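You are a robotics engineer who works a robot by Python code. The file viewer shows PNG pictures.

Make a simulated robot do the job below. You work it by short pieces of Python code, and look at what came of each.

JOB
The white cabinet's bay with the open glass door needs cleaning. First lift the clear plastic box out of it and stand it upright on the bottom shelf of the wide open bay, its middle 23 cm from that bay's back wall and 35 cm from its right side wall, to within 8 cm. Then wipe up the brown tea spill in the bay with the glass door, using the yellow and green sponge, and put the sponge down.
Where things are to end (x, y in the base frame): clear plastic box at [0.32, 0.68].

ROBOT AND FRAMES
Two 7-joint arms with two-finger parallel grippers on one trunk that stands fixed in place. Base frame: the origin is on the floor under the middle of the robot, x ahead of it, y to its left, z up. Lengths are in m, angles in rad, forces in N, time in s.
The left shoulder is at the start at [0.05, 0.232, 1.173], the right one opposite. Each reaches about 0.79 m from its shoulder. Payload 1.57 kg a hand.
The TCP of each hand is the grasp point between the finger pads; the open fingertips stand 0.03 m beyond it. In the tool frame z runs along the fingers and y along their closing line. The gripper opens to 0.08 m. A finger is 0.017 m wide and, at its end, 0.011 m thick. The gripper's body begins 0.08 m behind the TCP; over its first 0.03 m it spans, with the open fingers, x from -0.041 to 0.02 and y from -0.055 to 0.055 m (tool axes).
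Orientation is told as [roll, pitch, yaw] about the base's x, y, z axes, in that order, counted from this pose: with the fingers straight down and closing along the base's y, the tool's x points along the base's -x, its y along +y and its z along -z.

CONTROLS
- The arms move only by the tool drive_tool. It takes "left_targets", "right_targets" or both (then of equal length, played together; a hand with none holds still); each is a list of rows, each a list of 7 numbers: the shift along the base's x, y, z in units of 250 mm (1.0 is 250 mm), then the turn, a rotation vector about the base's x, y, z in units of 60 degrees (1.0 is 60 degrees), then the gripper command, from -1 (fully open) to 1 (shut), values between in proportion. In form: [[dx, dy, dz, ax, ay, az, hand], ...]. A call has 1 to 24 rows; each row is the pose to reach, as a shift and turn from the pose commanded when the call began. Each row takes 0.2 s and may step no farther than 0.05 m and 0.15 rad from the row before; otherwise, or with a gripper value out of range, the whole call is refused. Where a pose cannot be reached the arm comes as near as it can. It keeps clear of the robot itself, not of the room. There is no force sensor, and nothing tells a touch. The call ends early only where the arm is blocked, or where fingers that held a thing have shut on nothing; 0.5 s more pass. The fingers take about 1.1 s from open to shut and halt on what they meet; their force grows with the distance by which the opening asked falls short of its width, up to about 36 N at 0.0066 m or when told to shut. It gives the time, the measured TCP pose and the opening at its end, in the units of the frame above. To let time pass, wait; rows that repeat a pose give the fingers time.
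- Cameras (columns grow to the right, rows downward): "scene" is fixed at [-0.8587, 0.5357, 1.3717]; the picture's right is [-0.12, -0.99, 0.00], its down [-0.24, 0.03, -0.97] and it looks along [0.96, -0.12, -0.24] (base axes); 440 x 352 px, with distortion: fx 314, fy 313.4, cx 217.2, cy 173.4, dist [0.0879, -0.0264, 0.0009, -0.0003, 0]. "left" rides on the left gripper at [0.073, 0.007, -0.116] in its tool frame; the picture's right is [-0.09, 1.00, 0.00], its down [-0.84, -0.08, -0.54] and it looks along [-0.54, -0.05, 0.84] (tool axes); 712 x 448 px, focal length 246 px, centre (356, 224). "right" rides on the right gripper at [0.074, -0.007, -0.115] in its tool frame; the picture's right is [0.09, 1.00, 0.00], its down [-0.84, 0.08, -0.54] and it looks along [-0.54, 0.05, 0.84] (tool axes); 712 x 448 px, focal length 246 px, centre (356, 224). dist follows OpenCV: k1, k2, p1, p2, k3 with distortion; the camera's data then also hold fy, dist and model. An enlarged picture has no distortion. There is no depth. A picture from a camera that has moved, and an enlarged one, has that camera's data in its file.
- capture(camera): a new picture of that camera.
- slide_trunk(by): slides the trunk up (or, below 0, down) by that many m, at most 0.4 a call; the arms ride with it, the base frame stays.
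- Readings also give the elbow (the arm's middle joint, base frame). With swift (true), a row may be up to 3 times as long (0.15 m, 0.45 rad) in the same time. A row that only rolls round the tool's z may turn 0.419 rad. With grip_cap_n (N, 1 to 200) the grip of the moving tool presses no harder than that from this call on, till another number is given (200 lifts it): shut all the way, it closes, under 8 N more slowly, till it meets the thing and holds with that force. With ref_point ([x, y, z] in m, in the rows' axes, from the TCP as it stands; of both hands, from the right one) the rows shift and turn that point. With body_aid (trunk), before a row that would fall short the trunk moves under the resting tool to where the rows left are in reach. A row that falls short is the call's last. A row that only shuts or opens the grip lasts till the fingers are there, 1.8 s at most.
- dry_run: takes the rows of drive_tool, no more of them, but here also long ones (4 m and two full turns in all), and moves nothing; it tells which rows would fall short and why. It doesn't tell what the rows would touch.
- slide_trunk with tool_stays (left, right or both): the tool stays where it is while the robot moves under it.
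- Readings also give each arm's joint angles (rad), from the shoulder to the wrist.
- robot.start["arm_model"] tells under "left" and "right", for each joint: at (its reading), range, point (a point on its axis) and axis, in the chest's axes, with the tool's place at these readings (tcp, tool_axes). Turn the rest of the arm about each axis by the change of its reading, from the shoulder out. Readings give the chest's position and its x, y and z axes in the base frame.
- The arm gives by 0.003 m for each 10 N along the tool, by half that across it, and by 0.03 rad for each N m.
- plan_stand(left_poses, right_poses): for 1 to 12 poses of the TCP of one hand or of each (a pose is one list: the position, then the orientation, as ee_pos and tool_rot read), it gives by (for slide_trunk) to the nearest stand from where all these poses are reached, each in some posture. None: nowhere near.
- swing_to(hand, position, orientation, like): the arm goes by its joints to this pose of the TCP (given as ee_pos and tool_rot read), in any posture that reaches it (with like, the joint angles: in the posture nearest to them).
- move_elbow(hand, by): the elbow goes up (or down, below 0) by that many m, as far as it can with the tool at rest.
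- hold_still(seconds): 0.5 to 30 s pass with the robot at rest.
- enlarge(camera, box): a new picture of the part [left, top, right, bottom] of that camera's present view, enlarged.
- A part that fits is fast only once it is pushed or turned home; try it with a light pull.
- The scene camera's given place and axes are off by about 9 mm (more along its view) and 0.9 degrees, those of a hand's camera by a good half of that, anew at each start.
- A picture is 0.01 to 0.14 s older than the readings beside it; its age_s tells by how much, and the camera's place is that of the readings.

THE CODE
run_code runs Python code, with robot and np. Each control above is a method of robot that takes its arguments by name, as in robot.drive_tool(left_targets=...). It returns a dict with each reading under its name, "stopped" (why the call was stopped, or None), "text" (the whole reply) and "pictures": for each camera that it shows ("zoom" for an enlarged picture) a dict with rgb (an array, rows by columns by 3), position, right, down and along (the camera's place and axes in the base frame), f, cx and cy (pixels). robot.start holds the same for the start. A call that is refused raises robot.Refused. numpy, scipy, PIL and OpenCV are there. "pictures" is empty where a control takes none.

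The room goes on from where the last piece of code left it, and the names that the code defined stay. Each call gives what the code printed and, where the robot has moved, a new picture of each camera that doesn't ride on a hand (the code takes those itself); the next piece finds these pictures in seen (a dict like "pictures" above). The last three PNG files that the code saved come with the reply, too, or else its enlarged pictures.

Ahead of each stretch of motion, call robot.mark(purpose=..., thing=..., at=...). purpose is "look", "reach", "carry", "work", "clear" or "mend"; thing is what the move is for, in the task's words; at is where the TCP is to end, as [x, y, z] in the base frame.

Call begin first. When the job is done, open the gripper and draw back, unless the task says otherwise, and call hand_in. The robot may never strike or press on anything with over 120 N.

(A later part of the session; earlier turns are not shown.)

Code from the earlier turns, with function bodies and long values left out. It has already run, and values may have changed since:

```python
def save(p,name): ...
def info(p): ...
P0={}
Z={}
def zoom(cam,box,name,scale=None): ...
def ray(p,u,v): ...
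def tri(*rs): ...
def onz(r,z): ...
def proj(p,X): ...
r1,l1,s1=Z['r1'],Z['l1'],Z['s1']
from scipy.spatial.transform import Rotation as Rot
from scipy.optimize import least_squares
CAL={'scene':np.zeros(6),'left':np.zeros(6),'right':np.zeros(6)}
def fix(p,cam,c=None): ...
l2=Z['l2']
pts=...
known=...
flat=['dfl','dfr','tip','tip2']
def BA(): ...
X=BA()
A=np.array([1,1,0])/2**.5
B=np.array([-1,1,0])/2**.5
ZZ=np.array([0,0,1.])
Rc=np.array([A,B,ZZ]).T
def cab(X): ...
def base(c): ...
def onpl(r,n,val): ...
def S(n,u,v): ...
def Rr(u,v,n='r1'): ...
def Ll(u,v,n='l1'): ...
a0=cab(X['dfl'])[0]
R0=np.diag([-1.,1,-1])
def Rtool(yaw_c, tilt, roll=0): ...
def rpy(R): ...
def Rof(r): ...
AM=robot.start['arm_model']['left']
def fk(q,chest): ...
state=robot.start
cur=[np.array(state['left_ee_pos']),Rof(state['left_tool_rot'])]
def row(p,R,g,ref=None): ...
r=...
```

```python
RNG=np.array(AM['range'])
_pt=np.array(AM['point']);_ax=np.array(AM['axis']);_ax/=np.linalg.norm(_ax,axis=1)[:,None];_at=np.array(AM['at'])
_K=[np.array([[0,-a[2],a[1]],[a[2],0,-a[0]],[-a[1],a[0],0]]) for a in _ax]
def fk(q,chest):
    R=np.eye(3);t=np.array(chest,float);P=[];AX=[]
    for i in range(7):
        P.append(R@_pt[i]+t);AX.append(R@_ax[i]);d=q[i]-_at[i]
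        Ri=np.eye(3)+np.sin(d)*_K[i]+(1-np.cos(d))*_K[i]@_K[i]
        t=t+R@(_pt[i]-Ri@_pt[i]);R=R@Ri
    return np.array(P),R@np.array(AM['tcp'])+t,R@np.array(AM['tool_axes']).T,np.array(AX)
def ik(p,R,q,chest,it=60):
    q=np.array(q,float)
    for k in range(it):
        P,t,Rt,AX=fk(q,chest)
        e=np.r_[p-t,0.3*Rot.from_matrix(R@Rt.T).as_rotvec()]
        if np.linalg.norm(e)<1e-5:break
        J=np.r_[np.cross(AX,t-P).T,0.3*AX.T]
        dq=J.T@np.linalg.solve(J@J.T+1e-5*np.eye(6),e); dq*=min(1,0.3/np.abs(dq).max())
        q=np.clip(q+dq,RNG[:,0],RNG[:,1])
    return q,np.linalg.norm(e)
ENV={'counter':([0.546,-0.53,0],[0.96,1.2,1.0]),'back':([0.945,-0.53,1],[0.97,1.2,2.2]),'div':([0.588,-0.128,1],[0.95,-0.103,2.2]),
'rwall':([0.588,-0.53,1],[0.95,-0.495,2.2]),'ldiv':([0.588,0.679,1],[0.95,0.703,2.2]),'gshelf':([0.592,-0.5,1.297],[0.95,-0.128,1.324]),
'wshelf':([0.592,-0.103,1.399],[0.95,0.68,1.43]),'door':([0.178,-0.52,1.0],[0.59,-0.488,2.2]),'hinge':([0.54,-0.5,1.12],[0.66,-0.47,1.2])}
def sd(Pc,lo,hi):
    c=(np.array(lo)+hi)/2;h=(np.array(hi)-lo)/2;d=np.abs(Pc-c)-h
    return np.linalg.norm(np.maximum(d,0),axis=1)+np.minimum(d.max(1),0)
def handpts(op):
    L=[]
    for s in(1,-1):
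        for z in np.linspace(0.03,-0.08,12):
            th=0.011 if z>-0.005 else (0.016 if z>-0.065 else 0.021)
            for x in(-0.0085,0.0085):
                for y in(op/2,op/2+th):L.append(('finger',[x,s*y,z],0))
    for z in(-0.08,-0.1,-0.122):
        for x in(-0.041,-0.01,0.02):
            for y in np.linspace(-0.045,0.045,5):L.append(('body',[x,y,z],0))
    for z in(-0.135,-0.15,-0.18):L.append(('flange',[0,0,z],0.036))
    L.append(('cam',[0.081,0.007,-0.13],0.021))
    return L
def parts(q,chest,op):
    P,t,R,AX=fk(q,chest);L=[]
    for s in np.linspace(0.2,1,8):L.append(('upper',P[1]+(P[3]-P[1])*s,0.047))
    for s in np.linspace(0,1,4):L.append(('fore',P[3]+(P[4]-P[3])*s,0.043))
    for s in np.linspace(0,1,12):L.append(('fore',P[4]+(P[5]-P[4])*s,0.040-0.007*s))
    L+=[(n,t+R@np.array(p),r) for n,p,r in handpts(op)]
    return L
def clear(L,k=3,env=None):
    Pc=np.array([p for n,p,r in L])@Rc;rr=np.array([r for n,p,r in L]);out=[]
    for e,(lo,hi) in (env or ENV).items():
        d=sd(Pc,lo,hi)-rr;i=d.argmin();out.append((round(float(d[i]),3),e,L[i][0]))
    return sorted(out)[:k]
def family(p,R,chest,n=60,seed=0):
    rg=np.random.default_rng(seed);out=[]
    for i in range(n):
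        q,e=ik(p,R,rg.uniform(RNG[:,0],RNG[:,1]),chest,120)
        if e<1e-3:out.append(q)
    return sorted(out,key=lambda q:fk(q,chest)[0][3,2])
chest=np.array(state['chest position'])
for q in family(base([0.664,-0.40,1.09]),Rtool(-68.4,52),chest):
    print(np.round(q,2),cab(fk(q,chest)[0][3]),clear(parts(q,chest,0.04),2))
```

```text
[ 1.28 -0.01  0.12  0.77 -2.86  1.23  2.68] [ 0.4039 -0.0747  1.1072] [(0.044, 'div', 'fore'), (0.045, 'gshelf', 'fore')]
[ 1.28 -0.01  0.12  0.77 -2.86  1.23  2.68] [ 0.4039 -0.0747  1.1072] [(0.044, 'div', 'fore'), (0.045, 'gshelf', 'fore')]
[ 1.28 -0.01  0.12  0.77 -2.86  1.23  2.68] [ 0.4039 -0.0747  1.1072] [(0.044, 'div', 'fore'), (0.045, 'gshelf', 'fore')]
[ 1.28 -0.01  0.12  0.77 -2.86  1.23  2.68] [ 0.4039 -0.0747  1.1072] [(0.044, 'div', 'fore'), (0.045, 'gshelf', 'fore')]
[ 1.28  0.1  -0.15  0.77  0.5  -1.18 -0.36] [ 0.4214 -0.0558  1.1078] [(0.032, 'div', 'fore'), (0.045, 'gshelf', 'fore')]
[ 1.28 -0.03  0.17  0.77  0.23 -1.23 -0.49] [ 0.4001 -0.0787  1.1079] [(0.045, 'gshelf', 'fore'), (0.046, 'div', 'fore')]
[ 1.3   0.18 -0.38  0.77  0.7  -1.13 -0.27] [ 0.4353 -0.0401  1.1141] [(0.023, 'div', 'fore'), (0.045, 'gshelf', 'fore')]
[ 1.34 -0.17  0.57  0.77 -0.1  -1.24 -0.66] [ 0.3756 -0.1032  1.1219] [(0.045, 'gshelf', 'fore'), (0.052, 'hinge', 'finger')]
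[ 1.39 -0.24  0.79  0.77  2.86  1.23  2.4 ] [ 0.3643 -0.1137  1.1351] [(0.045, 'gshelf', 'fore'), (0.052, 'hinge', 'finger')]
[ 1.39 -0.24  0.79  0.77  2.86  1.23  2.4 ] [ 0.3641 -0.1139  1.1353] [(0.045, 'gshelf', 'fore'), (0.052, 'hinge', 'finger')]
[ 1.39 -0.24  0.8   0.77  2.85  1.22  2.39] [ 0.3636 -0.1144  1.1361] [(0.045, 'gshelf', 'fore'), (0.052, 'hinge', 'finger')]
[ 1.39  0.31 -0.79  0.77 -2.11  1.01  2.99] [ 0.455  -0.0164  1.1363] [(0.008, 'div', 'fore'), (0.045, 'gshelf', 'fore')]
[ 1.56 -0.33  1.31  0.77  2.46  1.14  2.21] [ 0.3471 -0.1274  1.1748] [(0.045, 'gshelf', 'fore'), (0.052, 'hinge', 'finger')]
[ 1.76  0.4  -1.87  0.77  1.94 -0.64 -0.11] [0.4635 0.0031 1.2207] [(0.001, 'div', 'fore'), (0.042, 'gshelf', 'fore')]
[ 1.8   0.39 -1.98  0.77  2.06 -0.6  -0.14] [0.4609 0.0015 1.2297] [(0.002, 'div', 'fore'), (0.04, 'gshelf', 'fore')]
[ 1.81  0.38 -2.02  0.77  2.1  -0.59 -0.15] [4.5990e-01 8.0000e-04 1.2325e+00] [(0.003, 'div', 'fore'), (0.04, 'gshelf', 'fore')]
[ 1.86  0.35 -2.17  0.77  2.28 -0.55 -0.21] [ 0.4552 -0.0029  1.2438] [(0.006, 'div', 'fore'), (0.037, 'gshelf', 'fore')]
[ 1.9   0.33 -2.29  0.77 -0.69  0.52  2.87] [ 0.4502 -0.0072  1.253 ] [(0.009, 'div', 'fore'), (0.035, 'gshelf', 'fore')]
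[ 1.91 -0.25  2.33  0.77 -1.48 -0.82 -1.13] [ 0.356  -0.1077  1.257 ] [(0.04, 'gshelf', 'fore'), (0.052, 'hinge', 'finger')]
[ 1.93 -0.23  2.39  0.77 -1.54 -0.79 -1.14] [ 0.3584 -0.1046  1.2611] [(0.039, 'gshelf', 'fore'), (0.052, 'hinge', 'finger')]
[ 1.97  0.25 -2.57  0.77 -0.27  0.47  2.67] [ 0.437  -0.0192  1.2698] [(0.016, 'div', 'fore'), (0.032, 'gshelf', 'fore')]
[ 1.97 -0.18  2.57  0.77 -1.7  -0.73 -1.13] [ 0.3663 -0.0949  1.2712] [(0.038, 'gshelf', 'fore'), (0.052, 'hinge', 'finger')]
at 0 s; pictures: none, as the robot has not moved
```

```python
def ps(*poses): return robot.plan_stand(left_poses=[list(base(p))+list(rpy(Rtool(*o))) for p,o in poses])['text']
print(ps(([0.664,-0.40,1.09],(-68.4,52))))
print(ps(([0.664,-0.40,1.08],(-68.4,47))))
print(ps(([0.664,-0.40,1.09],(-68.4,58))))
for t in (45,50,55,60,70):
    print(t,ps(([0.89,-0.05,1.025],(-10,t))),ps(([0.87,-0.05,1.025],(-10,t))))
print(ps(([0.712,0.138,1.09],(0,52))))
q0=np.array(state['left_joint angles'])
pre=(base([0.56,-0.30,1.20]),Rtool(-55,60))
for like in ([1.0,0.1,-0.1,1.4,0.2,-1.5,-0.3],[1.0,0.4,-0.5,1.4,0.6,-1.5,-0.3]):
    q1,e=ik(*pre,like,chest);print(np.round(q1,2),e)
    for s in np.linspace(0,1,11):
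        q=q0+(q1-q0)*s;P,t,R,_=fk(q,chest)
        print(round(s,1),cab(t),cab(P[3]),clear(parts(q,chest,0.08),2))
```

```text
by: None
by: None
by: 0.0
45 by: None by: 0.0
50 by: None by: 0.0
55 by: 0.0 by: 0.0
60 by: 0.0 by: 0.0
70 by: -0.1 by: -0.1
by: 0.0
[ 1.05 -0.01 -0.05  1.76  0.14 -1.75 -0.01] 4.592240556578023e-09
0.0 [0.4116 0.0164 1.2201] [0.3517 0.2895 1.3696] [(0.132, 'wshelf', 'body'), (0.168, 'div', 'body')]
0.1 [0.4674 0.0318 1.2163] [0.3753 0.321  1.3139] [(0.095, 'wshelf', 'body'), (0.155, 'div', 'body')]
0.2 [0.5187 0.0407 1.2036] [0.3978 0.334  1.2522] [(0.073, 'wshelf', 'flange'), (0.133, 'div', 'finger')]
0.3 [0.5642 0.0388 1.1839] [0.4186 0.3274 1.1896] [(0.054, 'wshelf', 'fore'), (0.1, 'div', 'finger')]
0.4 [0.602  0.0227 1.1609] [0.4364 0.3016 1.1313] [(0.054, 'wshelf', 'fore'), (0.072, 'div', 'finger')]
0.5 [ 0.6301 -0.0092  1.1395] [0.4496 0.2588 1.0818] [(0.038, 'div', 'finger'), (0.074, 'wshelf', 'fore')]
0.6 [ 0.6465 -0.0557  1.1249] [0.4562 0.2022 1.0448] [(-0.009, 'div', 'finger'), (0.053, 'counter', 'upper')]
0.7 [ 0.649  -0.1139  1.1215] [0.4544 0.1366 1.0225] [(-0.01, 'div', 'finger'), (0.046, 'counter', 'fore')]
0.8 [ 0.636  -0.1783  1.1325] [0.4425 0.0672 1.0156] [(-0.018, 'div', 'flange'), (0.054, 'counter', 'fore')]
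0.9 [ 0.6064 -0.2427  1.159 ] [ 4.1940e-01 -7.0000e-04  1.0232e+00] [(0.008, 'div', 'body'), (0.039, 'gshelf', 'body')]
1.0 [ 0.56 -0.3   1.2 ] [ 0.3847 -0.0617  1.043 ] [(0.032, 'gshelf', 'body'), (0.077, 'div', 'body')]
[ 1.11  0.3  -0.33  1.76  0.45 -1.66  0.3 ] 3.1345004977333855e-07
0.0 [0.4116 0.0164 1.2201] [0.3517 0.2895 1.3696] [(0.132, 'wshelf', 'body'), (0.168, 'div', 'body')]
0.1 [0.4633 0.0322 1.2147] [0.3706 0.3196 1.3213] [(0.098, 'wshelf', 'body'), (0.156, 'div', 'body')]
0.2 [0.5104 0.0417 1.2005] [0.3901 0.3346 1.268 ] [(0.075, 'wshelf', 'flange'), (0.137, 'div', 'finger')]
0.3 [0.5521 0.0405 1.1798] [0.4098 0.3334 1.2137] [(0.055, 'wshelf', 'fore'), (0.106, 'div', 'finger')]
0.4 [0.5868 0.0251 1.1564] [0.4288 0.316  1.1624] [(0.052, 'wshelf', 'fore'), (0.075, 'div', 'finger')]
0.5 [ 0.6133 -0.0057  1.1352] [0.4458 0.2838 1.1177] [(0.041, 'div', 'finger'), (0.068, 'wshelf', 'fore')]
0.6 [ 0.6298 -0.0511  1.1212] [0.4593 0.2389 1.0827] [(-0.004, 'div', 'finger'), (0.073, 'counter', 'upper')]
0.7 [ 0.6344 -0.1082  1.1186] [0.4673 0.1844 1.0593] [(-0.009, 'div', 'finger'), (0.052, 'counter', 'upper')]
0.8 [ 0.6253 -0.1725  1.1304] [0.4683 0.124  1.0486] [(-0.013, 'div', 'flange'), (0.045, 'counter', 'upper')]
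0.9 [ 0.6009 -0.2385  1.1578] [0.4605 0.0615 1.0504] [(0.007, 'div', 'body'), (0.038, 'gshelf', 'body')]
1.0 [ 0.56 -0.3   1.2 ] [0.443  0.0011 1.0634] [(0.032, 'gshelf', 'body'), (0.074, 'counter', 'upper')]
at 0 s; pictures: scene
```

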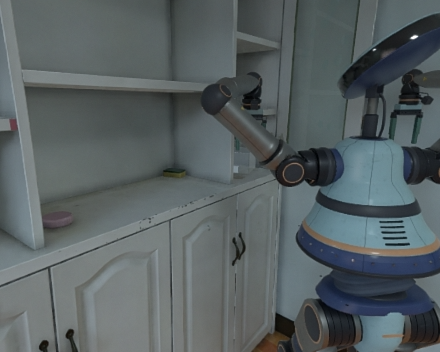

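```python
def swivel(q,chest):
    P=fk(q,chest)[0];n=P[5]-P[1];n/=np.linalg.norm(n);d=-ZZ+n*n[2];d/=np.linalg.norm(d);l=np.cross(n,d);e=P[3]-P[1]
    return np.degrees(np.arctan2(e@l,e@d))  # 0 down, +90 out to left
def iks(p,R,sw,q,chest):
    def f(q):
        P,t,Rt,_=fk(q,chest)
        return np.r_[p-t,0.3*Rot.from_matrix(R@Rt.T).as_rotvec(),0.0005*(swivel(q,chest)-sw)]
    s=least_squares(f,np.clip(q,RNG[:,0]+1e-3,RNG[:,1]-1e-3),bounds=(RNG[:,0],RNG[:,1]));return s.x,np.linalg.norm(s.fun[:6])
print(swivel(q0,chest))
res=[]
for a,b,z,yaw,tilt in [(0.45,-0.25,1.19,-60,35),(0.42,-0.25,1.2,-65,35),(0.45,-0.28,1.2,-68,45),(0.48,-0.3,1.2,-68,50),(0.42,-0.3,1.2,-70,50),(0.40,-0.2,1.2,-65,25),(0.45,-0.33,1.2,-70,55),(0.42,-0.15,1.18,-60,20)]:
    for sw in (20,40,60):
        q1,e=iks(base([a,b,z]),Rtool(yaw,tilt),sw,[1.0,0.2,-0.3,1.8,0.4,-1.7,0.2],chest)
        cl=min(clear(parts(q0+(q1-q0)*s,chest,0.08),1)[0] for s in np.linspace(0,1,21))
        zs=min(fk(q0+(q1-q0)*s,chest)[1][2] for s in np.linspace(0,1,21))
        print((a,b,z,yaw,tilt,sw),np.round(q1,2),round(e,4),cl,round(zs,3),cab(fk(q1,chest)[0][3]))
```

```text
113.23812845694954
(0.45, -0.25, 1.19, -60, 35, 20) [ 1.42  0.47 -0.67  1.84  1.07 -2.01  0.72] 0.0026 (0.013, 'div', 'finger') 1.12 [0.4762 0.0259 1.1481]
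(0.45, -0.25, 1.19, -60, 35, 40) [ 1.43  0.47 -0.68  1.84  1.08 -2.01  0.72] 0.0009 (0.014, 'div', 'finger') 1.12 [0.4765 0.0263 1.1502]
(0.45, -0.25, 1.19, -60, 35, 60) [ 1.53  0.56 -0.83  1.84  1.2  -1.89  0.79] 0.0 (0.021, 'div', 'body') 1.126 [0.4849 0.0494 1.1762]
(0.42, -0.25, 1.2, -65, 35, 20) [ 1.46  0.45 -0.69  1.88  1.16 -2.01  0.74] 0.0027 (0.027, 'div', 'body') 1.127 [0.475  0.0209 1.1589]
(0.42, -0.25, 1.2, -65, 35, 40) [ 1.47  0.46 -0.69  1.88  1.16 -2.01  0.75] 0.001 (0.027, 'div', 'body') 1.128 [0.4752 0.0211 1.1609]
(0.42, -0.25, 1.2, -65, 35, 60) [ 1.55  0.53 -0.82  1.88  1.26 -1.91  0.79] 0.0 (0.03, 'div', 'body') 1.133 [0.4822 0.0406 1.1825]
(0.45, -0.28, 1.2, -68, 45, 20) [ 1.24  0.27 -0.41  1.87  0.78 -2.01  0.42] 0.0013 (-0.006, 'div', 'finger') 1.114 [ 0.4461 -0.0161  1.0966]
(0.45, -0.28, 1.2, -68, 45, 40) [ 1.3   0.38 -0.53  1.87  0.9  -1.92  0.51] 0.0 (-0.002, 'div', 'finger') 1.119 [0.4628 0.0065 1.1144]
(0.45, -0.28, 1.2, -68, 45, 60) [ 1.49  0.59 -0.83  1.87  1.14 -1.68  0.66] 0.0 (0.002, 'div', 'finger') 1.132 [0.487  0.0574 1.1664]
(0.48, -0.3, 1.2, -68, 50, 20) [ 1.16  0.16 -0.28  1.81  0.57 -1.94  0.21] 0.0 (-0.012, 'div', 'finger') 1.113 [ 0.4237 -0.0366  1.0731]
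(0.48, -0.3, 1.2, -68, 50, 40) [ 1.27  0.41 -0.53  1.81  0.85 -1.76  0.43] 0.0 (-0.012, 'div', 'finger') 1.121 [0.4651 0.0155 1.1071]
(0.48, -0.3, 1.2, -68, 50, 60) [ 1.46  0.61 -0.85  1.81  1.07 -1.53  0.59] 0.0 (-0.011, 'div', 'finger') 1.131 [0.4882 0.0637 1.1592]
(0.42, -0.3, 1.2, -70, 50, 20) [ 1.16  0.13 -0.38  1.94  0.62 -2.01  0.37] 0.0008 (-0.007, 'div', 'finger') 1.1 [ 0.4179 -0.0445  1.0738]
(0.42, -0.3, 1.2, -70, 50, 40) [ 1.26  0.31 -0.55  1.94  0.81 -1.87  0.54] 0.0 (-0.0, 'div', 'finger') 1.109 [ 0.4519 -0.0086  1.1017]
(0.42, -0.3, 1.2, -70, 50, 60) [ 1.45  0.53 -0.83  1.94  1.04 -1.64  0.72] 0.0 (0.01, 'div', 'finger') 1.123 [0.4818 0.0406 1.1559]
(0.4, -0.2, 1.2, -65, 25, 20) [ 1.64  0.6  -0.84  1.91  1.51 -2.01  0.88] 0.0032 (0.061, 'div', 'body') 1.144 [0.4865 0.0611 1.2028]
(0.4, -0.2, 1.2, -65, 25, 40) [ 1.64  0.6  -0.85  1.91  1.51 -2.01  0.88] 0.0018 (0.061, 'div', 'body') 1.145 [0.4862 0.061  1.2045]
(0.4, -0.2, 1.2, -65, 25, 60) [ 1.65  0.6  -0.86  1.91  1.52 -2.01  0.89] 0.0003 (0.061, 'div', 'body') 1.145 [0.486  0.0609 1.2061]
(0.45, -0.33, 1.2, -70, 55, 20) [ 1.11  0.08 -0.32  1.84  0.49 -1.86  0.23] 0.0 (-0.012, 'div', 'body') 1.099 [ 0.4051 -0.0515  1.0601]
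(0.45, -0.33, 1.2, -70, 55, 40) [ 1.23  0.33 -0.56  1.84  0.75 -1.69  0.46] 0.0 (-0.012, 'div', 'finger') 1.109 [ 0.4525 -0.0037  1.0951]
(0.45, -0.33, 1.2, -70, 55, 60) [ 1.43  0.53 -0.86  1.84  0.96 -1.48  0.64] 0.0 (-0.012, 'div', 'finger') 1.121 [0.4815 0.0414 1.1488]
(0.42, -0.15, 1.18, -60, 20, 20) [ 1.64  0.78 -0.88  1.99  1.63 -2.01  0.92] 0.0033 (0.07, 'wshelf', 'fore') 1.142 [0.4941 0.1124 1.2011]
(0.42, -0.15, 1.18, -60, 20, 40) [ 1.65  0.78 -0.89  1.99  1.64 -2.01  0.93] 0.0019 (0.069, 'wshelf', 'fore') 1.142 [0.4939 0.1121 1.2027]
(0.42, -0.15, 1.18, -60, 20, 60) [ 1.66  0.78 -0.9   1.99  1.64 -2.01  0.93] 0.0005 (0.069, 'wshelf', 'fore') 1.142 [0.4937 0.1119 1.2043]
at 0 s; pictures: none, as the robot has not moved
```

```python
def swingcheck(qa,qb,op=0.08,n=21):
    cl=min(clear(parts(qa+(qb-qa)*s,chest,op),1)[0] for s in np.linspace(0,1,n))
    T=np.array([fk(qa+(qb-qa)*s,chest)[1] for s in np.linspace(0,1,n)])
    d=(T[-1]-T[0]);d/=np.linalg.norm(d)
    return cl,'sink',round(min(T[0,2],T[-1,2])-T[:,2].min(),3),'dev',round(np.linalg.norm(np.cross(T-T[0],d),axis=1).max(),3)
q2,e=iks(base([0.54,-0.34,1.18]),Rtool(-62,56),15,[1.0,0.2,-0.3,1.8,0.4,-1.7,0.2],chest);print(np.round(q2,2),e,clear(parts(q2,chest,0.08)))
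for a,b,z,yaw,tilt in [(0.40,-0.12,1.2,-55,10),(0.40,-0.2,1.2,-60,15),(0.38,-0.2,1.2,-60,10),(0.38,-0.15,1.19,-55,10),(0.42,-0.2,1.19,-55,10),(0.41,-0.1,1.19,-50,5),(0.40,-0.18,1.18,-55,15)]:
    for sw in (75,90):
        q1,e=iks(base([a,b,z]),Rtool(yaw,tilt),sw,[1.6,0.7,-0.9,1.9,1.6,-1.9,0.9],chest)
        print((a,b,z,yaw,tilt,sw),np.round(q1,2),round(e,4),swingcheck(q0,q1),swingcheck(q1,q2))
```

```text
[ 1.09  0.1  -0.23  1.64  0.37 -1.68  0.1 ] 1.6631172418741593e-12 [(0.049, 'gshelf', 'body'), (0.086, 'hinge', 'finger'), (0.098, 'door', 'finger')]
(0.4, -0.12, 1.2, -55, 10, 75) [ 1.93  0.81 -1.15  1.91  1.92 -2.01  1.05] 0.0002 ((0.061, 'wshelf', 'fore'), 'sink', np.float64(0.039), 'dev', np.float64(0.076)) ((0.049, 'gshelf', 'body'), 'sink', np.float64(0.0), 'dev', np.float64(0.076))
(0.4, -0.12, 1.2, -55, 10, 90) [ 2.18  0.85 -1.47  1.91  2.02 -1.84  0.97] 0.0 ((0.061, 'wshelf', 'fore'), 'sink', np.float64(0.034), 'dev', np.float64(0.07)) ((0.049, 'gshelf', 'body'), 'sink', np.float64(0.0), 'dev', np.float64(0.101))
(0.4, -0.2, 1.2, -60, 15, 75) [ 1.83  0.59 -1.09  1.75  1.7  -1.98  0.94] 0.0 ((0.047, 'wshelf', 'fore'), 'sink', np.float64(0.05), 'dev', np.float64(0.105)) ((0.049, 'gshelf', 'body'), 'sink', np.float64(0.0), 'dev', np.float64(0.069))
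(0.4, -0.2, 1.2, -60, 15, 90) [ 2.06  0.65 -1.4   1.75  1.85 -1.78  0.9 ] 0.0 ((0.047, 'wshelf', 'fore'), 'sink', np.float64(0.041), 'dev', np.float64(0.094)) ((0.049, 'gshelf', 'body'), 'sink', np.float64(0.0), 'dev', np.float64(0.095))
(0.38, -0.2, 1.2, -60, 10, 75) [ 1.86  0.54 -1.13  1.71  1.78 -2.01  0.99] 0.0002 ((0.044, 'wshelf', 'fore'), 'sink', np.float64(0.048), 'dev', np.float64(0.1)) ((0.049, 'gshelf', 'body'), 'sink', np.float64(0.0), 'dev', np.float64(0.073))
(0.38, -0.2, 1.2, -60, 10, 90) [ 2.05  0.59 -1.38  1.71  1.91 -1.85  0.94] 0.0 ((0.044, 'wshelf', 'fore'), 'sink', np.float64(0.04), 'dev', np.float64(0.091)) ((0.049, 'gshelf', 'body'), 'sink', np.float64(0.0), 'dev', np.float64(0.093))
(0.38, -0.15, 1.19, -55, 10, 75) [ 1.86  0.69 -1.12  1.9   1.87 -2.01  1.13] 0.0002 ((0.06, 'wshelf', 'fore'), 'sink', np.float64(0.037), 'dev', np.float64(0.082)) ((0.049, 'gshelf', 'body'), 'sink', np.float64(0.0), 'dev', np.float64(0.078))
(0.38, -0.15, 1.19, -55, 10, 90) [ 2.09  0.74 -1.39  1.9   1.97 -1.84  1.07] 0.0 ((0.06, 'wshelf', 'fore'), 'sink', np.float64(0.03), 'dev', np.float64(0.075)) ((0.049, 'gshelf', 'body'), 'sink', np.float64(0.0), 'dev', np.float64(0.101))
(0.42, -0.2, 1.19, -55, 10, 75) [ 1.83  0.58 -1.15  1.65  1.71 -2.01  0.94] 0.0001 ((0.036, 'div', 'body'), 'sink', np.float64(0.047), 'dev', np.float64(0.113)) ((0.049, 'gshelf', 'body'), 'sink', np.float64(0.0), 'dev', np.float64(0.066))
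(0.42, -0.2, 1.19, -55, 10, 90) [ 2.04  0.63 -1.44  1.65  1.86 -1.83  0.9 ] 0.0 ((0.04, 'div', 'body'), 'sink', np.float64(0.04), 'dev', np.float64(0.102)) ((0.049, 'gshelf', 'body'), 'sink', np.float64(0.0), 'dev', np.float64(0.091))
(0.41, -0.1, 1.19, -50, 5, 75) [ 1.98  0.87 -1.25  1.9   1.99 -2.01  1.07] 0.0004 ((0.059, 'wshelf', 'fore'), 'sink', np.float64(0.032), 'dev', np.float64(0.078)) ((0.049, 'gshelf', 'body'), 'sink', np.float64(0.0), 'dev', np.float64(0.076))
(0.41, -0.1, 1.19, -50, 5, 90) [ 2.2   0.9  -1.53  1.9   2.06 -1.88  1.01] 0.0 ((0.06, 'wshelf', 'fore'), 'sink', np.float64(0.03), 'dev', np.float64(0.073)) ((0.049, 'gshelf', 'body'), 'sink', np.float64(0.0), 'dev', np.float64(0.096))
(0.4, -0.18, 1.18, -55, 15, 75) [ 1.79  0.66 -1.09  1.87  1.7  -1.98  1.06] 0.0 ((0.057, 'wshelf', 'fore'), 'sink', np.float64(0.039), 'dev', np.float64(0.101)) ((0.049, 'gshelf', 'body'), 'sink', np.float64(0.0), 'dev', np.float64(0.071))
(0.4, -0.18, 1.18, -55, 15, 90) [ 2.04  0.72 -1.41  1.87  1.84 -1.77  1.02] 0.0 ((0.057, 'wshelf', 'fore'), 'sink', np.float64(0.031), 'dev', np.float64(0.091)) ((0.049, 'gshelf', 'body'), 'sink', np.float64(0.0), 'dev', np.float64(0.099))
at 0 s; pictures: none, as the robot has not moved
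```

```python
from scipy.interpolate import PchipInterpolator, CubicSpline
def spline(W,step=0.03,ang=6.0,ease=True):
    # W rows: a,b,z,yaw,tilt,roll,grip
    W=np.array(W,float);d=np.maximum(np.linalg.norm(np.diff(W[:,:3],axis=0),axis=1)/step,np.linalg.norm(np.diff(W[:,3:6],axis=0),axis=1)/ang)
    s=np.r_[0,np.cumsum(np.maximum(d,0.3))];f=PchipInterpolator(s,W)
    n=int(np.ceil(s[-1]))+(2 if ease else 0);v=np.ones(n)
    if ease and n>=4: v[0]=v[-1]=0.35;v[1]=v[-2]=0.7
    return f(np.cumsum(v)/v.sum()*s[-1])
def boxpts(w,L=0.223,Wd=0.171,H=0.11,gz=0.088,gv=0.0):
    th=np.radians(w[3]+90);u=np.array([np.cos(th),np.sin(th),0]);v=np.array([-u[1],u[0],0]);o=np.array(w[:3])-gv*v-gz*ZZ;out=[]
    for z in(0,H/2,H):
        for s in np.linspace(0,1,12):
            for p in(u*L*s+v*Wd/2,u*L*s-v*Wd/2,v*Wd*(s-.5),u*L+v*Wd*(s-.5)):out.append(('box',base(o+p+z*ZZ),0))
    return out
def sim(path,q,op=0.01,box=False,every=1,**kw):
    for i,w in enumerate(path):
        q,e=ik(base(w[:3]),Rtool(*w[3:6]),q,chest);L=parts(q,chest,op);extra=''
        if box:
            Bp=boxpts(w,**kw);BP=np.array([p for _,p,_ in Bp])
            extra=(clear(Bp,1,{k:v for k,v in ENV.items() if k!='counter'}),'arm',round(min(np.linalg.norm(BP-p,axis=1).min()-r for n,p,r in L if n in('upper','fore')),3))
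        if i%every==0 or i==len(path)-1:print(i,np.round(w[:5],3),np.round(q,2),round(e,3),'sw',round(swivel(q,chest)),clear(L,2),extra)
    return q
np.set_printoptions(suppress=True,linewidth=250)
qg=sim(spline([[0.54,-0.34,1.18,-62,56,0,0],[0.65,-0.385,1.15,-68.4,62,0,0],[0.664,-0.40,1.088,-68.4,56,0,0]]),q2,0.04)
Wc=[[0.664,-0.40,1.088,-68.4,56,0,1],[0.655,-0.39,1.113,-68.4,56,0,1],[0.56,-0.38,1.12,-68,56,0,1],[0.45,-0.385,1.13,-60,56,0,1],[0.39,-0.37,1.14,-42,56,0,1],[0.40,-0.30,1.14,-20,56,0,1],[0.45,-0.18,1.14,-5,56,0,1],[0.475,-0.08,1.135,0,56,0,1],[0.56,0.03,1.13,0,56,0,1],[0.70,0.13,1.115,0,56,0,1],[0.712,0.138,1.088,0,56,0,1]]
qe=sim(spline(Wc,0.04),qg,0.01,True)
```

```text
0 [  0.552  -0.344   1.18  -62.787  57.212] [ 1.09  0.11 -0.22  1.6   0.38 -1.62  0.07] 0.0 sw 14 [(0.04, 'gshelf', 'body'), (0.085, 'hinge', 'finger')] 
1 [  0.575  -0.352   1.178 -64.271  59.125] [ 1.1   0.12 -0.19  1.51  0.42 -1.53 -0.  ] 0.0 sw 13 [(0.025, 'gshelf', 'body'), (0.075, 'div', 'fore')] 
2 [  0.604  -0.363   1.173 -66.105  60.859] [ 1.12  0.14 -0.16  1.38  0.47 -1.41 -0.1 ] 0.0 sw 12 [(0.027, 'gshelf', 'flange'), (0.051, 'div', 'fore')] 
3 [  0.627  -0.372   1.166 -67.483  61.704] [ 1.15  0.15 -0.15  1.25  0.52 -1.32 -0.19] 0.0 sw 11 [(0.015, 'gshelf', 'fore'), (0.035, 'div', 'fore')] 
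4 [  0.644  -0.381   1.156 -68.268  61.978] [ 1.18  0.15 -0.14  1.13  0.55 -1.25 -0.25] 0.0 sw 11 [(0.013, 'gshelf', 'fore'), (0.026, 'div', 'fore')] 
5 [  0.654  -0.388   1.144 -68.4    61.761] [ 1.19  0.14 -0.14  1.05  0.56 -1.2  -0.29] 0.0 sw 10 [(0.021, 'gshelf', 'fore'), (0.024, 'div', 'fore')] 
6 [  0.661  -0.394   1.12  -68.4    59.626] [ 1.2   0.13 -0.15  0.96  0.56 -1.16 -0.32] 0.0 sw 11 [(0.025, 'div', 'fore'), (0.037, 'hinge', 'finger')] 
7 [  0.664  -0.398   1.099 -68.4    57.288] [ 1.21  0.12 -0.16  0.89  0.55 -1.14 -0.34] 0.0 sw 11 [(0.027, 'div', 'fore'), (0.044, 'hinge', 'finger')] 
8 [  0.664  -0.4     1.088 -68.4    56.   ] [ 1.21  0.12 -0.16  0.86  0.55 -1.13 -0.35] 0.0 sw 11 [(0.028, 'div', 'fore'), (0.052, 'hinge', 'finger')] 
0 [  0.661  -0.394   1.103 -68.4    56.   ] [ 1.22  0.13 -0.16  0.91  0.54 -1.18 -0.32] 0.0 sw 11 [(0.027, 'div', 'fore'), (0.043, 'gshelf', 'fore')] ([(0.021, 'rwall', 'box')], 'arm', np.float64(0.097))
1 [  0.647  -0.388   1.115 -68.391  56.   ] [ 1.19  0.13 -0.17  1.02  0.53 -1.25 -0.27] 0.0 sw 12 [(0.03, 'div', 'fore'), (0.032, 'gshelf', 'fore')] ([(0.019, 'hinge', 'box')], 'arm', np.float64(0.097))
2 [  0.608  -0.382   1.118 -68.269  56.   ] [ 1.1   0.12 -0.19  1.25  0.49 -1.35 -0.16] 0.0 sw 13 [(0.046, 'gshelf', 'fore'), (0.053, 'div', 'fore')] ([(0.008, 'hinge', 'box')], 'arm', np.float64(0.097))
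3 [  0.563  -0.38    1.12  -68.023  56.   ] [ 1.02  0.09 -0.23  1.44  0.43 -1.44 -0.05] 0.0 sw 14 [(0.057, 'hinge', 'finger'), (0.075, 'door', 'finger')] ([(0.011, 'hinge', 'box')], 'arm', np.float64(0.096))
4 [  0.521  -0.381   1.123 -66.6    56.   ] [ 0.98  0.05 -0.28  1.58  0.35 -1.52  0.06] 0.0 sw 15 [(0.06, 'hinge', 'finger'), (0.073, 'door', 'finger')] ([(0.01, 'hinge', 'box')], 'arm', np.float64(0.095))
5 [  0.479  -0.384   1.127 -63.336  56.   ] [ 0.95 -0.01 -0.36  1.69  0.23 -1.6   0.19] 0.0 sw 16 [(0.07, 'door', 'finger'), (0.075, 'hinge', 'finger')] ([(0.019, 'hinge', 'box')], 'arm', np.float64(0.092))
6 [  0.446  -0.385   1.131 -59.418  56.   ] [ 0.95 -0.07 -0.43  1.74  0.12 -1.67  0.3 ] 0.0 sw 18 [(0.069, 'door', 'finger'), (0.094, 'hinge', 'finger')] ([(0.029, 'door', 'box')], 'arm', np.float64(0.088))
7 [  0.419  -0.382   1.135 -54.11   56.   ] [ 0.95 -0.13 -0.51  1.78 -0.01 -1.76  0.42] 0.0 sw 20 [(0.072, 'door', 'finger'), (0.117, 'hinge', 'finger')] ([(0.036, 'door', 'box')], 'arm', np.float64(0.083))
8 [  0.397  -0.376   1.139 -47.601  56.   ] [ 0.96 -0.19 -0.58  1.79 -0.14 -1.86  0.52] 0.0 sw 22 [(0.079, 'door', 'finger'), (0.138, 'hinge', 'finger')] ([(0.048, 'door', 'box')], 'arm', np.float64(0.075))
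9 [  0.39   -0.369   1.14  -41.257  56.   ] [ 0.97 -0.22 -0.63  1.78 -0.24 -1.93  0.6 ] 0.0 sw 23 [(0.087, 'door', 'finger'), (0.15, 'hinge', 'finger')] ([(0.063, 'door', 'box')], 'arm', np.float64(0.067))
10 [  0.391  -0.356   1.14  -35.111  56.   ] [ 0.98 -0.23 -0.66  1.77 -0.31 -2.    0.66] 0.0 sw 25 [(0.102, 'door', 'finger'), (0.158, 'hinge', 'finger')] ([(0.077, 'div', 'box')], 'arm', np.float64(0.058))
11 [  0.394  -0.337   1.14  -28.927  56.   ] [ 0.89 -0.35 -0.58  1.79 -0.57 -2.01  0.55] 0.001 sw 15 [(0.122, 'door', 'finger'), (0.165, 'hinge', 'finger')] ([(0.054, 'div', 'box')], 'arm', np.float64(0.061))
12 [  0.397  -0.314   1.14  -23.055  56.   ] [ 0.84 -0.4  -0.54  1.83 -0.76 -2.01  0.48] 0.006 sw 9 [(0.148, 'door', 'finger'), (0.167, 'counter', 'finger')] ([(0.028, 'div', 'box')], 'arm', np.float64(0.059))
13 [  0.403  -0.288   1.14  -17.725  56.   ] [ 0.8  -0.4  -0.52  1.88 -0.89 -2.01  0.44] 0.02 sw 7 [(0.159, 'counter', 'finger'), (0.171, 'door', 'body')] ([(0.035, 'div', 'box')], 'arm', np.float64(0.052))
14 [  0.418  -0.253   1.14  -12.486  56.   ] [ 0.76 -0.4  -0.48  1.95 -1.01 -2.01  0.37] 0.024 sw 4 [(0.15, 'counter', 'finger'), (0.166, 'div', 'finger')] ([(0.048, 'div', 'box')], 'arm', np.float64(0.052))
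15 [ 0.437 -0.213  1.14  -7.859 56.   ] [ 0.72 -0.4  -0.42  2.05 -1.1  -2.01  0.28] 0.02 sw 0 [(0.128, 'div', 'finger'), (0.143, 'counter', 'finger')] ([(0.05, 'div', 'box')], 'arm', np.float64(0.056))
16 [ 0.452 -0.174  1.14  -4.562 56.   ] [ 0.7  -0.4  -0.36  2.15 -1.16 -2.01  0.18] 0.014 sw -3 [(0.102, 'div', 'finger'), (0.137, 'counter', 'finger')] ([(0.045, 'div', 'box')], 'arm', np.float64(0.06))
17 [ 0.461 -0.134  1.138 -1.944 56.   ] [ 0.68 -0.4  -0.3   2.26 -1.21 -2.01  0.08] 0.008 sw -6 [(0.093, 'div', 'finger'), (0.132, 'counter', 'finger')] ([(0.041, 'div', 'box')], 'arm', np.float64(0.063))
18 [ 0.47  -0.096  1.136 -0.211 56.   ] [ 0.66 -0.4  -0.24  2.37 -1.23 -2.01 -0.03] 0.0 sw -9 [(0.089, 'div', 'finger'), (0.125, 'counter', 'finger')] ([(0.033, 'div', 'box')], 'arm', np.float64(0.067))
19 [ 0.484 -0.061  1.134  0.    56.   ] [ 0.68 -0.36 -0.13  2.46 -1.18 -2.01 -0.14] 0.0 sw -12 [(0.079, 'div', 'finger'), (0.118, 'counter', 'finger')] ([(0.046, 'div', 'box')], 'arm', np.float64(0.067))
20 [ 0.507 -0.027  1.133  0.    56.   ] [ 0.71 -0.31  0.03  2.51 -1.08 -2.   -0.25] 0.0 sw -15 [(0.079, 'div', 'finger'), (0.111, 'counter', 'finger')] ([(0.076, 'div', 'box')], 'arm', np.float64(0.068))
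21 [ 0.534  0.004  1.132  0.    56.   ] [ 0.76 -0.25  0.21  2.51 -0.94 -1.99 -0.33] 0.002 sw -20 [(0.093, 'div', 'finger'), (0.107, 'counter', 'finger')] ([(0.107, 'div', 'box')], 'arm', np.float64(0.069))
22 [ 0.562  0.032  1.13   0.    56.   ] [ 0.8  -0.18  0.39  2.49 -0.8  -1.96 -0.4 ] 0.0 sw -24 [(0.106, 'counter', 'finger'), (0.114, 'div', 'body')] ([(0.135, 'div', 'box')], 'arm', np.float64(0.072))
23 [ 0.594  0.059  1.128  0.    56.   ] [ 0.84 -0.1   0.54  2.42 -0.67 -1.93 -0.45] 0.0 sw -28 [(0.104, 'counter', 'finger'), (0.123, 'div', 'body')] ([(0.162, 'div', 'box')], 'arm', np.float64(0.075))
24 [ 0.63   0.085  1.126  0.    56.   ] [ 0.88 -0.02  0.68  2.32 -0.56 -1.87 -0.48] 0.0 sw -31 [(0.102, 'counter', 'finger'), (0.143, 'div', 'body')] ([(0.188, 'div', 'box')], 'arm', np.float64(0.079))
25 [ 0.666  0.108  1.123  0.    56.   ] [ 0.91  0.06  0.77  2.2  -0.47 -1.81 -0.5 ] 0.0 sw -32 [(0.091, 'counter', 'fore'), (0.151, 'div', 'fore')] ([(0.194, 'back', 'box')], 'arm', np.float64(0.083))
26 [ 0.694  0.126  1.117  0.    56.   ] [ 0.92  0.12  0.83  2.09 -0.41 -1.74 -0.51] 0.0 sw -34 [(0.077, 'counter', 'fore'), (0.147, 'div', 'fore')] ([(0.165, 'back', 'box')], 'arm', np.float64(0.087))
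27 [ 0.707  0.135  1.103  0.    56.   ] [ 0.9   0.13  0.88  2.05 -0.37 -1.69 -0.52] 0.0 sw -34 [(0.068, 'counter', 'fore'), (0.15, 'div', 'fore')] ([(0.152, 'back', 'box')], 'arm', np.float64(0.089))
28 [ 0.712  0.138  1.088  0.    56.   ] [ 0.87  0.12  0.91  2.03 -0.35 -1.65 -0.52] 0.0 sw -34 [(0.064, 'counter', 'fore'), (0.153, 'div', 'fore')] ([(0.148, 'back', 'box')], 'arm', np.float64(0.091))
at 0 s; pictures: none, as the robot has not moved
```

```python
chest0=np.array(state['chest position'])
chest=chest0+[0,0,0.095]
q2,e=iks(base([0.54,-0.35,1.17]),Rtool(-62,58),10,[1.0,0.2,-0.3,1.8,0.4,-1.7,0.2],chest)
qg=sim(spline([[0.54,-0.35,1.17,-62,58,0,0],[0.652,-0.392,1.145,-68.4,63,0,0],[0.664,-0.40,1.088,-68.4,56,0,0]]),q2,0.04)
Wc=[[0.664,-0.40,1.088,-68.4,56,0,1],[0.65,-0.385,1.113,-68.4,56,0,1],[0.56,-0.365,1.115,-68,56,0,1],[0.45,-0.36,1.115,-60,56,0,1],[0.375,-0.33,1.115,-46,56,0,1],[0.385,-0.27,1.115,-29,56,0,1],[0.435,-0.18,1.115,-16,56,0,1],[0.48,-0.08,1.115,-9,56,0,1],[0.56,0.02,1.115,-3,56,0,1],[0.70,0.13,1.11,0,56,0,1],[0.712,0.138,1.088,0,56,0,1]]
qe=sim(spline(Wc,0.04),qg,0.01,True)
# robot's body outline from the scene picture
for uv in [(590,480),(630,400),(672,290),(670,170),(740,548)]:
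    o,d=S('s9',*uv);t=-(o[:2]@d[:2])/(d[:2]@d[:2]);X_=o+t*d;print(uv,np.round(X_,3),round(np.linalg.norm(X_[:2]),3))
print('hinge',[cab(onpl(S('s6',*uv),B,-0.492)) for uv in [(630,415),(668,415),(700,475),(760,485),(785,425),(800,500)]])
zoom('scene',[262,124,298,153],'s10',2);
```

```text
0 [  0.552  -0.354   1.17  -62.77   59.017] [ 0.79  0.06 -0.18  1.66  0.28 -1.39 -0.02] 0.0 sw 10 [(0.048, 'gshelf', 'body'), (0.075, 'hinge', 'finger')] 
1 [  0.575  -0.362   1.169 -64.219  60.618] [ 0.82  0.08 -0.16  1.56  0.34 -1.31 -0.08] 0.0 sw 10 [(0.036, 'gshelf', 'body'), (0.067, 'hinge', 'finger')] 
2 [  0.604  -0.372   1.165 -66.012  62.063] [ 0.87  0.1  -0.13  1.42  0.42 -1.2  -0.18] 0.0 sw 9 [(0.035, 'gshelf', 'flange'), (0.057, 'hinge', 'finger')] 
3 [  0.627  -0.381   1.159 -67.378  62.759] [ 0.92  0.11 -0.12  1.27  0.49 -1.12 -0.27] 0.0 sw 9 [(0.023, 'gshelf', 'fore'), (0.042, 'div', 'fore')] 
4 [  0.644  -0.388   1.152 -68.204  62.981] [ 0.97  0.12 -0.11  1.15  0.54 -1.06 -0.34] 0.0 sw 9 [(0.02, 'gshelf', 'fore'), (0.032, 'div', 'fore')] 
5 [  0.654  -0.393   1.142 -68.4    62.87 ] [ 0.99  0.12 -0.11  1.06  0.56 -1.01 -0.39] 0.0 sw 9 [(0.027, 'gshelf', 'fore'), (0.029, 'div', 'fore')] 
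6 [  0.661  -0.397   1.12  -68.4    60.39 ] [ 1.02  0.11 -0.11  0.96  0.56 -0.98 -0.42] 0.0 sw 9 [(0.028, 'div', 'fore'), (0.034, 'hinge', 'finger')] 
7 [  0.664  -0.399   1.099 -68.4    57.533] [ 1.04  0.11 -0.12  0.88  0.56 -0.97 -0.44] 0.0 sw 9 [(0.029, 'div', 'fore'), (0.044, 'hinge', 'finger')] 
8 [  0.664  -0.4     1.088 -68.4    56.   ] [ 1.05  0.1  -0.13  0.84  0.55 -0.97 -0.44] 0.0 sw 9 [(0.031, 'div', 'fore'), (0.052, 'hinge', 'finger')] 
0 [  0.659  -0.393   1.102 -68.4    56.   ] [ 1.03  0.12 -0.13  0.93  0.54 -1.03 -0.4 ] 0.0 sw 10 [(0.029, 'div', 'fore'), (0.045, 'gshelf', 'fore')] ([(0.023, 'rwall', 'box')], 'arm', np.float64(0.097))
1 [  0.644  -0.382   1.113 -68.396  56.   ] [ 0.97  0.13 -0.14  1.08  0.52 -1.11 -0.34] 0.0 sw 10 [(0.031, 'div', 'fore'), (0.034, 'gshelf', 'fore')] ([(0.018, 'hinge', 'box')], 'arm', np.float64(0.097))
2 [  0.608  -0.372   1.115 -68.282  56.   ] [ 0.86  0.12 -0.15  1.31  0.47 -1.2  -0.24] 0.0 sw 11 [(0.048, 'gshelf', 'fore'), (0.05, 'div', 'fore')] ([(0.019, 'hinge', 'box')], 'arm', np.float64(0.097))
3 [  0.565  -0.365   1.115 -68.037  56.   ] [ 0.76  0.1  -0.19  1.51  0.4  -1.28 -0.14] 0.0 sw 11 [(0.073, 'hinge', 'finger'), (0.08, 'gshelf', 'fore')] ([(0.025, 'hinge', 'box')], 'arm', np.float64(0.097))
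4 [  0.525  -0.363   1.115 -66.733  56.   ] [ 0.69  0.06 -0.23  1.66  0.31 -1.34 -0.04] 0.0 sw 11 [(0.077, 'hinge', 'finger'), (0.091, 'counter', 'finger')] ([(0.028, 'hinge', 'box')], 'arm', np.float64(0.097))
5 [  0.484  -0.362   1.115 -63.574  56.   ] [ 0.63 -0.   -0.3   1.78  0.16 -1.4   0.08] 0.0 sw 10 [(0.092, 'door', 'finger'), (0.093, 'hinge', 'finger')] ([(0.036, 'hinge', 'box')], 'arm', np.float64(0.097))
6 [  0.447  -0.36    1.115 -59.684  56.   ] [ 0.57 -0.06 -0.39  1.87  0.   -1.46  0.19] 0.0 sw 9 [(0.095, 'door', 'finger'), (0.114, 'hinge', 'finger')] ([(0.045, 'div', 'box')], 'arm', np.float64(0.096))
7 [  0.406  -0.35    1.115 -54.287  56.   ] [ 0.51 -0.13 -0.5   1.96 -0.2  -1.55  0.31] 0.0 sw 8 [(0.104, 'door', 'finger'), (0.147, 'counter', 'finger')] ([(0.054, 'div', 'box')], 'arm', np.float64(0.094))
8 [  0.377  -0.335   1.115 -47.811  56.   ] [ 0.46 -0.18 -0.61  2.02 -0.39 -1.64  0.42] 0.0 sw 7 [(0.121, 'door', 'finger'), (0.17, 'counter', 'finger')] ([(0.072, 'div', 'box')], 'arm', np.float64(0.09))
9 [  0.376  -0.318   1.115 -41.784  56.   ] [ 0.44 -0.2  -0.64  2.05 -0.5  -1.7   0.48] 0.0 sw 6 [(0.138, 'door', 'finger'), (0.171, 'counter', 'finger')] ([(0.061, 'div', 'box')], 'arm', np.float64(0.086))
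10 [  0.379  -0.298   1.115 -35.744  56.   ] [ 0.42 -0.2  -0.67  2.07 -0.6  -1.76  0.52] 0.0 sw 6 [(0.16, 'door', 'finger'), (0.168, 'counter', 'finger')] ([(0.037, 'div', 'box')], 'arm', np.float64(0.082))
11 [  0.384  -0.275   1.115 -29.979  56.   ] [ 0.4  -0.19 -0.68  2.11 -0.69 -1.82  0.56] 0.0 sw 6 [(0.164, 'counter', 'finger'), (0.185, 'door', 'finger')] ([(0.019, 'div', 'box')], 'arm', np.float64(0.077))
12 [  0.396  -0.245   1.115 -24.483  56.   ] [ 0.38 -0.17 -0.67  2.17 -0.75 -1.87  0.57] 0.0 sw 6 [(0.155, 'counter', 'finger'), (0.196, 'div', 'finger')] ([(0.031, 'div', 'box')], 'arm', np.float64(0.073))
13 [  0.418  -0.209   1.115 -19.273  56.   ] [ 0.35 -0.11 -0.61  2.24 -0.77 -1.91  0.56] 0.0 sw 6 [(0.138, 'counter', 'finger'), (0.156, 'div', 'finger')] ([(0.04, 'div', 'box')], 'arm', np.float64(0.07))
14 [  0.438  -0.173   1.115 -15.348  56.   ] [ 0.32 -0.06 -0.54  2.32 -0.77 -1.93  0.53] 0.0 sw 7 [(0.123, 'div', 'finger'), (0.124, 'counter', 'finger')] ([(0.041, 'div', 'box')], 'arm', np.float64(0.068))
15 [  0.454  -0.136   1.115 -12.552  56.   ] [ 0.28 -0.   -0.47  2.41 -0.75 -1.95  0.51] 0.0 sw 7 [(0.102, 'div', 'finger'), (0.114, 'counter', 'finger')] ([(0.038, 'div', 'box')], 'arm', np.float64(0.067))
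16 [  0.469  -0.1     1.115 -10.26   56.   ] [ 0.24  0.06 -0.37  2.49 -0.7  -1.96  0.48] 0.0 sw 8 [(0.088, 'div', 'finger'), (0.106, 'counter', 'finger')] ([(0.032, 'div', 'box')], 'arm', np.float64(0.067))
17 [ 0.488 -0.066  1.115 -8.116 56.   ] [ 0.2   0.11 -0.24  2.51 -0.62 -1.94  0.45] 0.012 sw 9 [(0.071, 'div', 'finger'), (0.09, 'counter', 'finger')] ([(0.029, 'div', 'box')], 'arm', np.float64(0.065))
18 [ 0.511 -0.034  1.115 -5.98  56.   ] [ 0.16  0.15 -0.08  2.51 -0.51 -1.91  0.42] 0.022 sw 10 [(0.065, 'div', 'finger'), (0.076, 'counter', 'finger')] ([(0.06, 'div', 'box')], 'arm', np.float64(0.063))
19 [ 0.537 -0.004  1.115 -4.124 56.   ] [ 0.14  0.2   0.09  2.51 -0.38 -1.87  0.4 ] 0.019 sw 11 [(0.078, 'counter', 'finger'), (0.082, 'div', 'finger')] ([(0.093, 'div', 'box')], 'arm', np.float64(0.067))
20 [ 0.564  0.024  1.115 -2.849 56.   ] [ 0.13  0.23  0.25  2.51 -0.26 -1.82  0.36] 0.003 sw 11 [(0.089, 'counter', 'finger'), (0.108, 'div', 'body')] ([(0.123, 'div', 'box')], 'arm', np.float64(0.078))
21 [ 0.595  0.052  1.115 -1.877 56.   ] [ 0.12  0.28  0.4   2.45 -0.14 -1.75  0.32] 0.0 sw 12 [(0.091, 'counter', 'finger'), (0.118, 'div', 'body')] ([(0.152, 'div', 'box')], 'arm', np.float64(0.084))
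22 [ 0.629  0.079  1.114 -1.02  56.   ] [ 0.14  0.33  0.52  2.35 -0.04 -1.68  0.28] 0.0 sw 12 [(0.09, 'counter', 'finger'), (0.138, 'div', 'body')] ([(0.181, 'div', 'box')], 'arm', np.float64(0.088))
23 [ 0.663  0.104  1.113 -0.373 56.   ] [ 0.16  0.38  0.61  2.23  0.03 -1.61  0.24] 0.0 sw 12 [(0.089, 'counter', 'finger'), (0.162, 'div', 'body')] ([(0.195, 'back', 'box')], 'arm', np.float64(0.091))
24 [ 0.691  0.124  1.111 -0.031 56.   ] [ 0.18  0.43  0.66  2.12  0.08 -1.55  0.2 ] 0.0 sw 12 [(0.087, 'counter', 'finger'), (0.153, 'wshelf', 'fore')] ([(0.168, 'back', 'box')], 'arm', np.float64(0.094))
25 [ 0.706  0.134  1.102  0.    56.   ] [ 0.18  0.44  0.68  2.05  0.11 -1.49  0.18] 0.0 sw 12 [(0.079, 'counter', 'finger'), (0.156, 'wshelf', 'fore')] ([(0.153, 'back', 'box')], 'arm', np.float64(0.095))
26 [ 0.712  0.138  1.088  0.    56.   ] [ 0.15  0.42  0.69  2.02  0.11 -1.43  0.17] 0.0 sw 13 [(0.064, 'counter', 'finger'), (0.168, 'wshelf', 'fore')] ([(0.148, 'back', 'box')], 'arm', np.float64(0.096))
(590, 480) [0.07  0.182 0.924] 0.195
(630, 400) [0.058 0.131 1.062] 0.143
(672, 290) [0.043 0.086 1.237] 0.097
(670, 170) [0.049 0.103 1.408] 0.114
(740, 548) [-0.021 -0.03   0.844] 0.037
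hinge [array([ 0.6183, -0.492 ,  1.2003]), array([ 0.6004, -0.492 ,  1.2016]), array([ 0.5842, -0.492 ,  1.178 ]), array([ 0.5564, -0.492 ,  1.1761]), array([ 0.5466, -0.492 ,  1.2013]), array([ 0.538 , -0.492 ,  1.1715])]
s10 (351, 440, 3) {'position': [-0.8587, 0.5357, 1.3717], 'right': [-0.1232, -0.9924, 0.0], 'down': [-0.2363, 0.0293, -0.9712], 'along': [0.9638, -0.1196, -0.2381], 'f': 3799.7, 'cx': -536.2, 'cy': 597.0, 'age_s': 0.102}
at 0 s; pictures: s10.png
```

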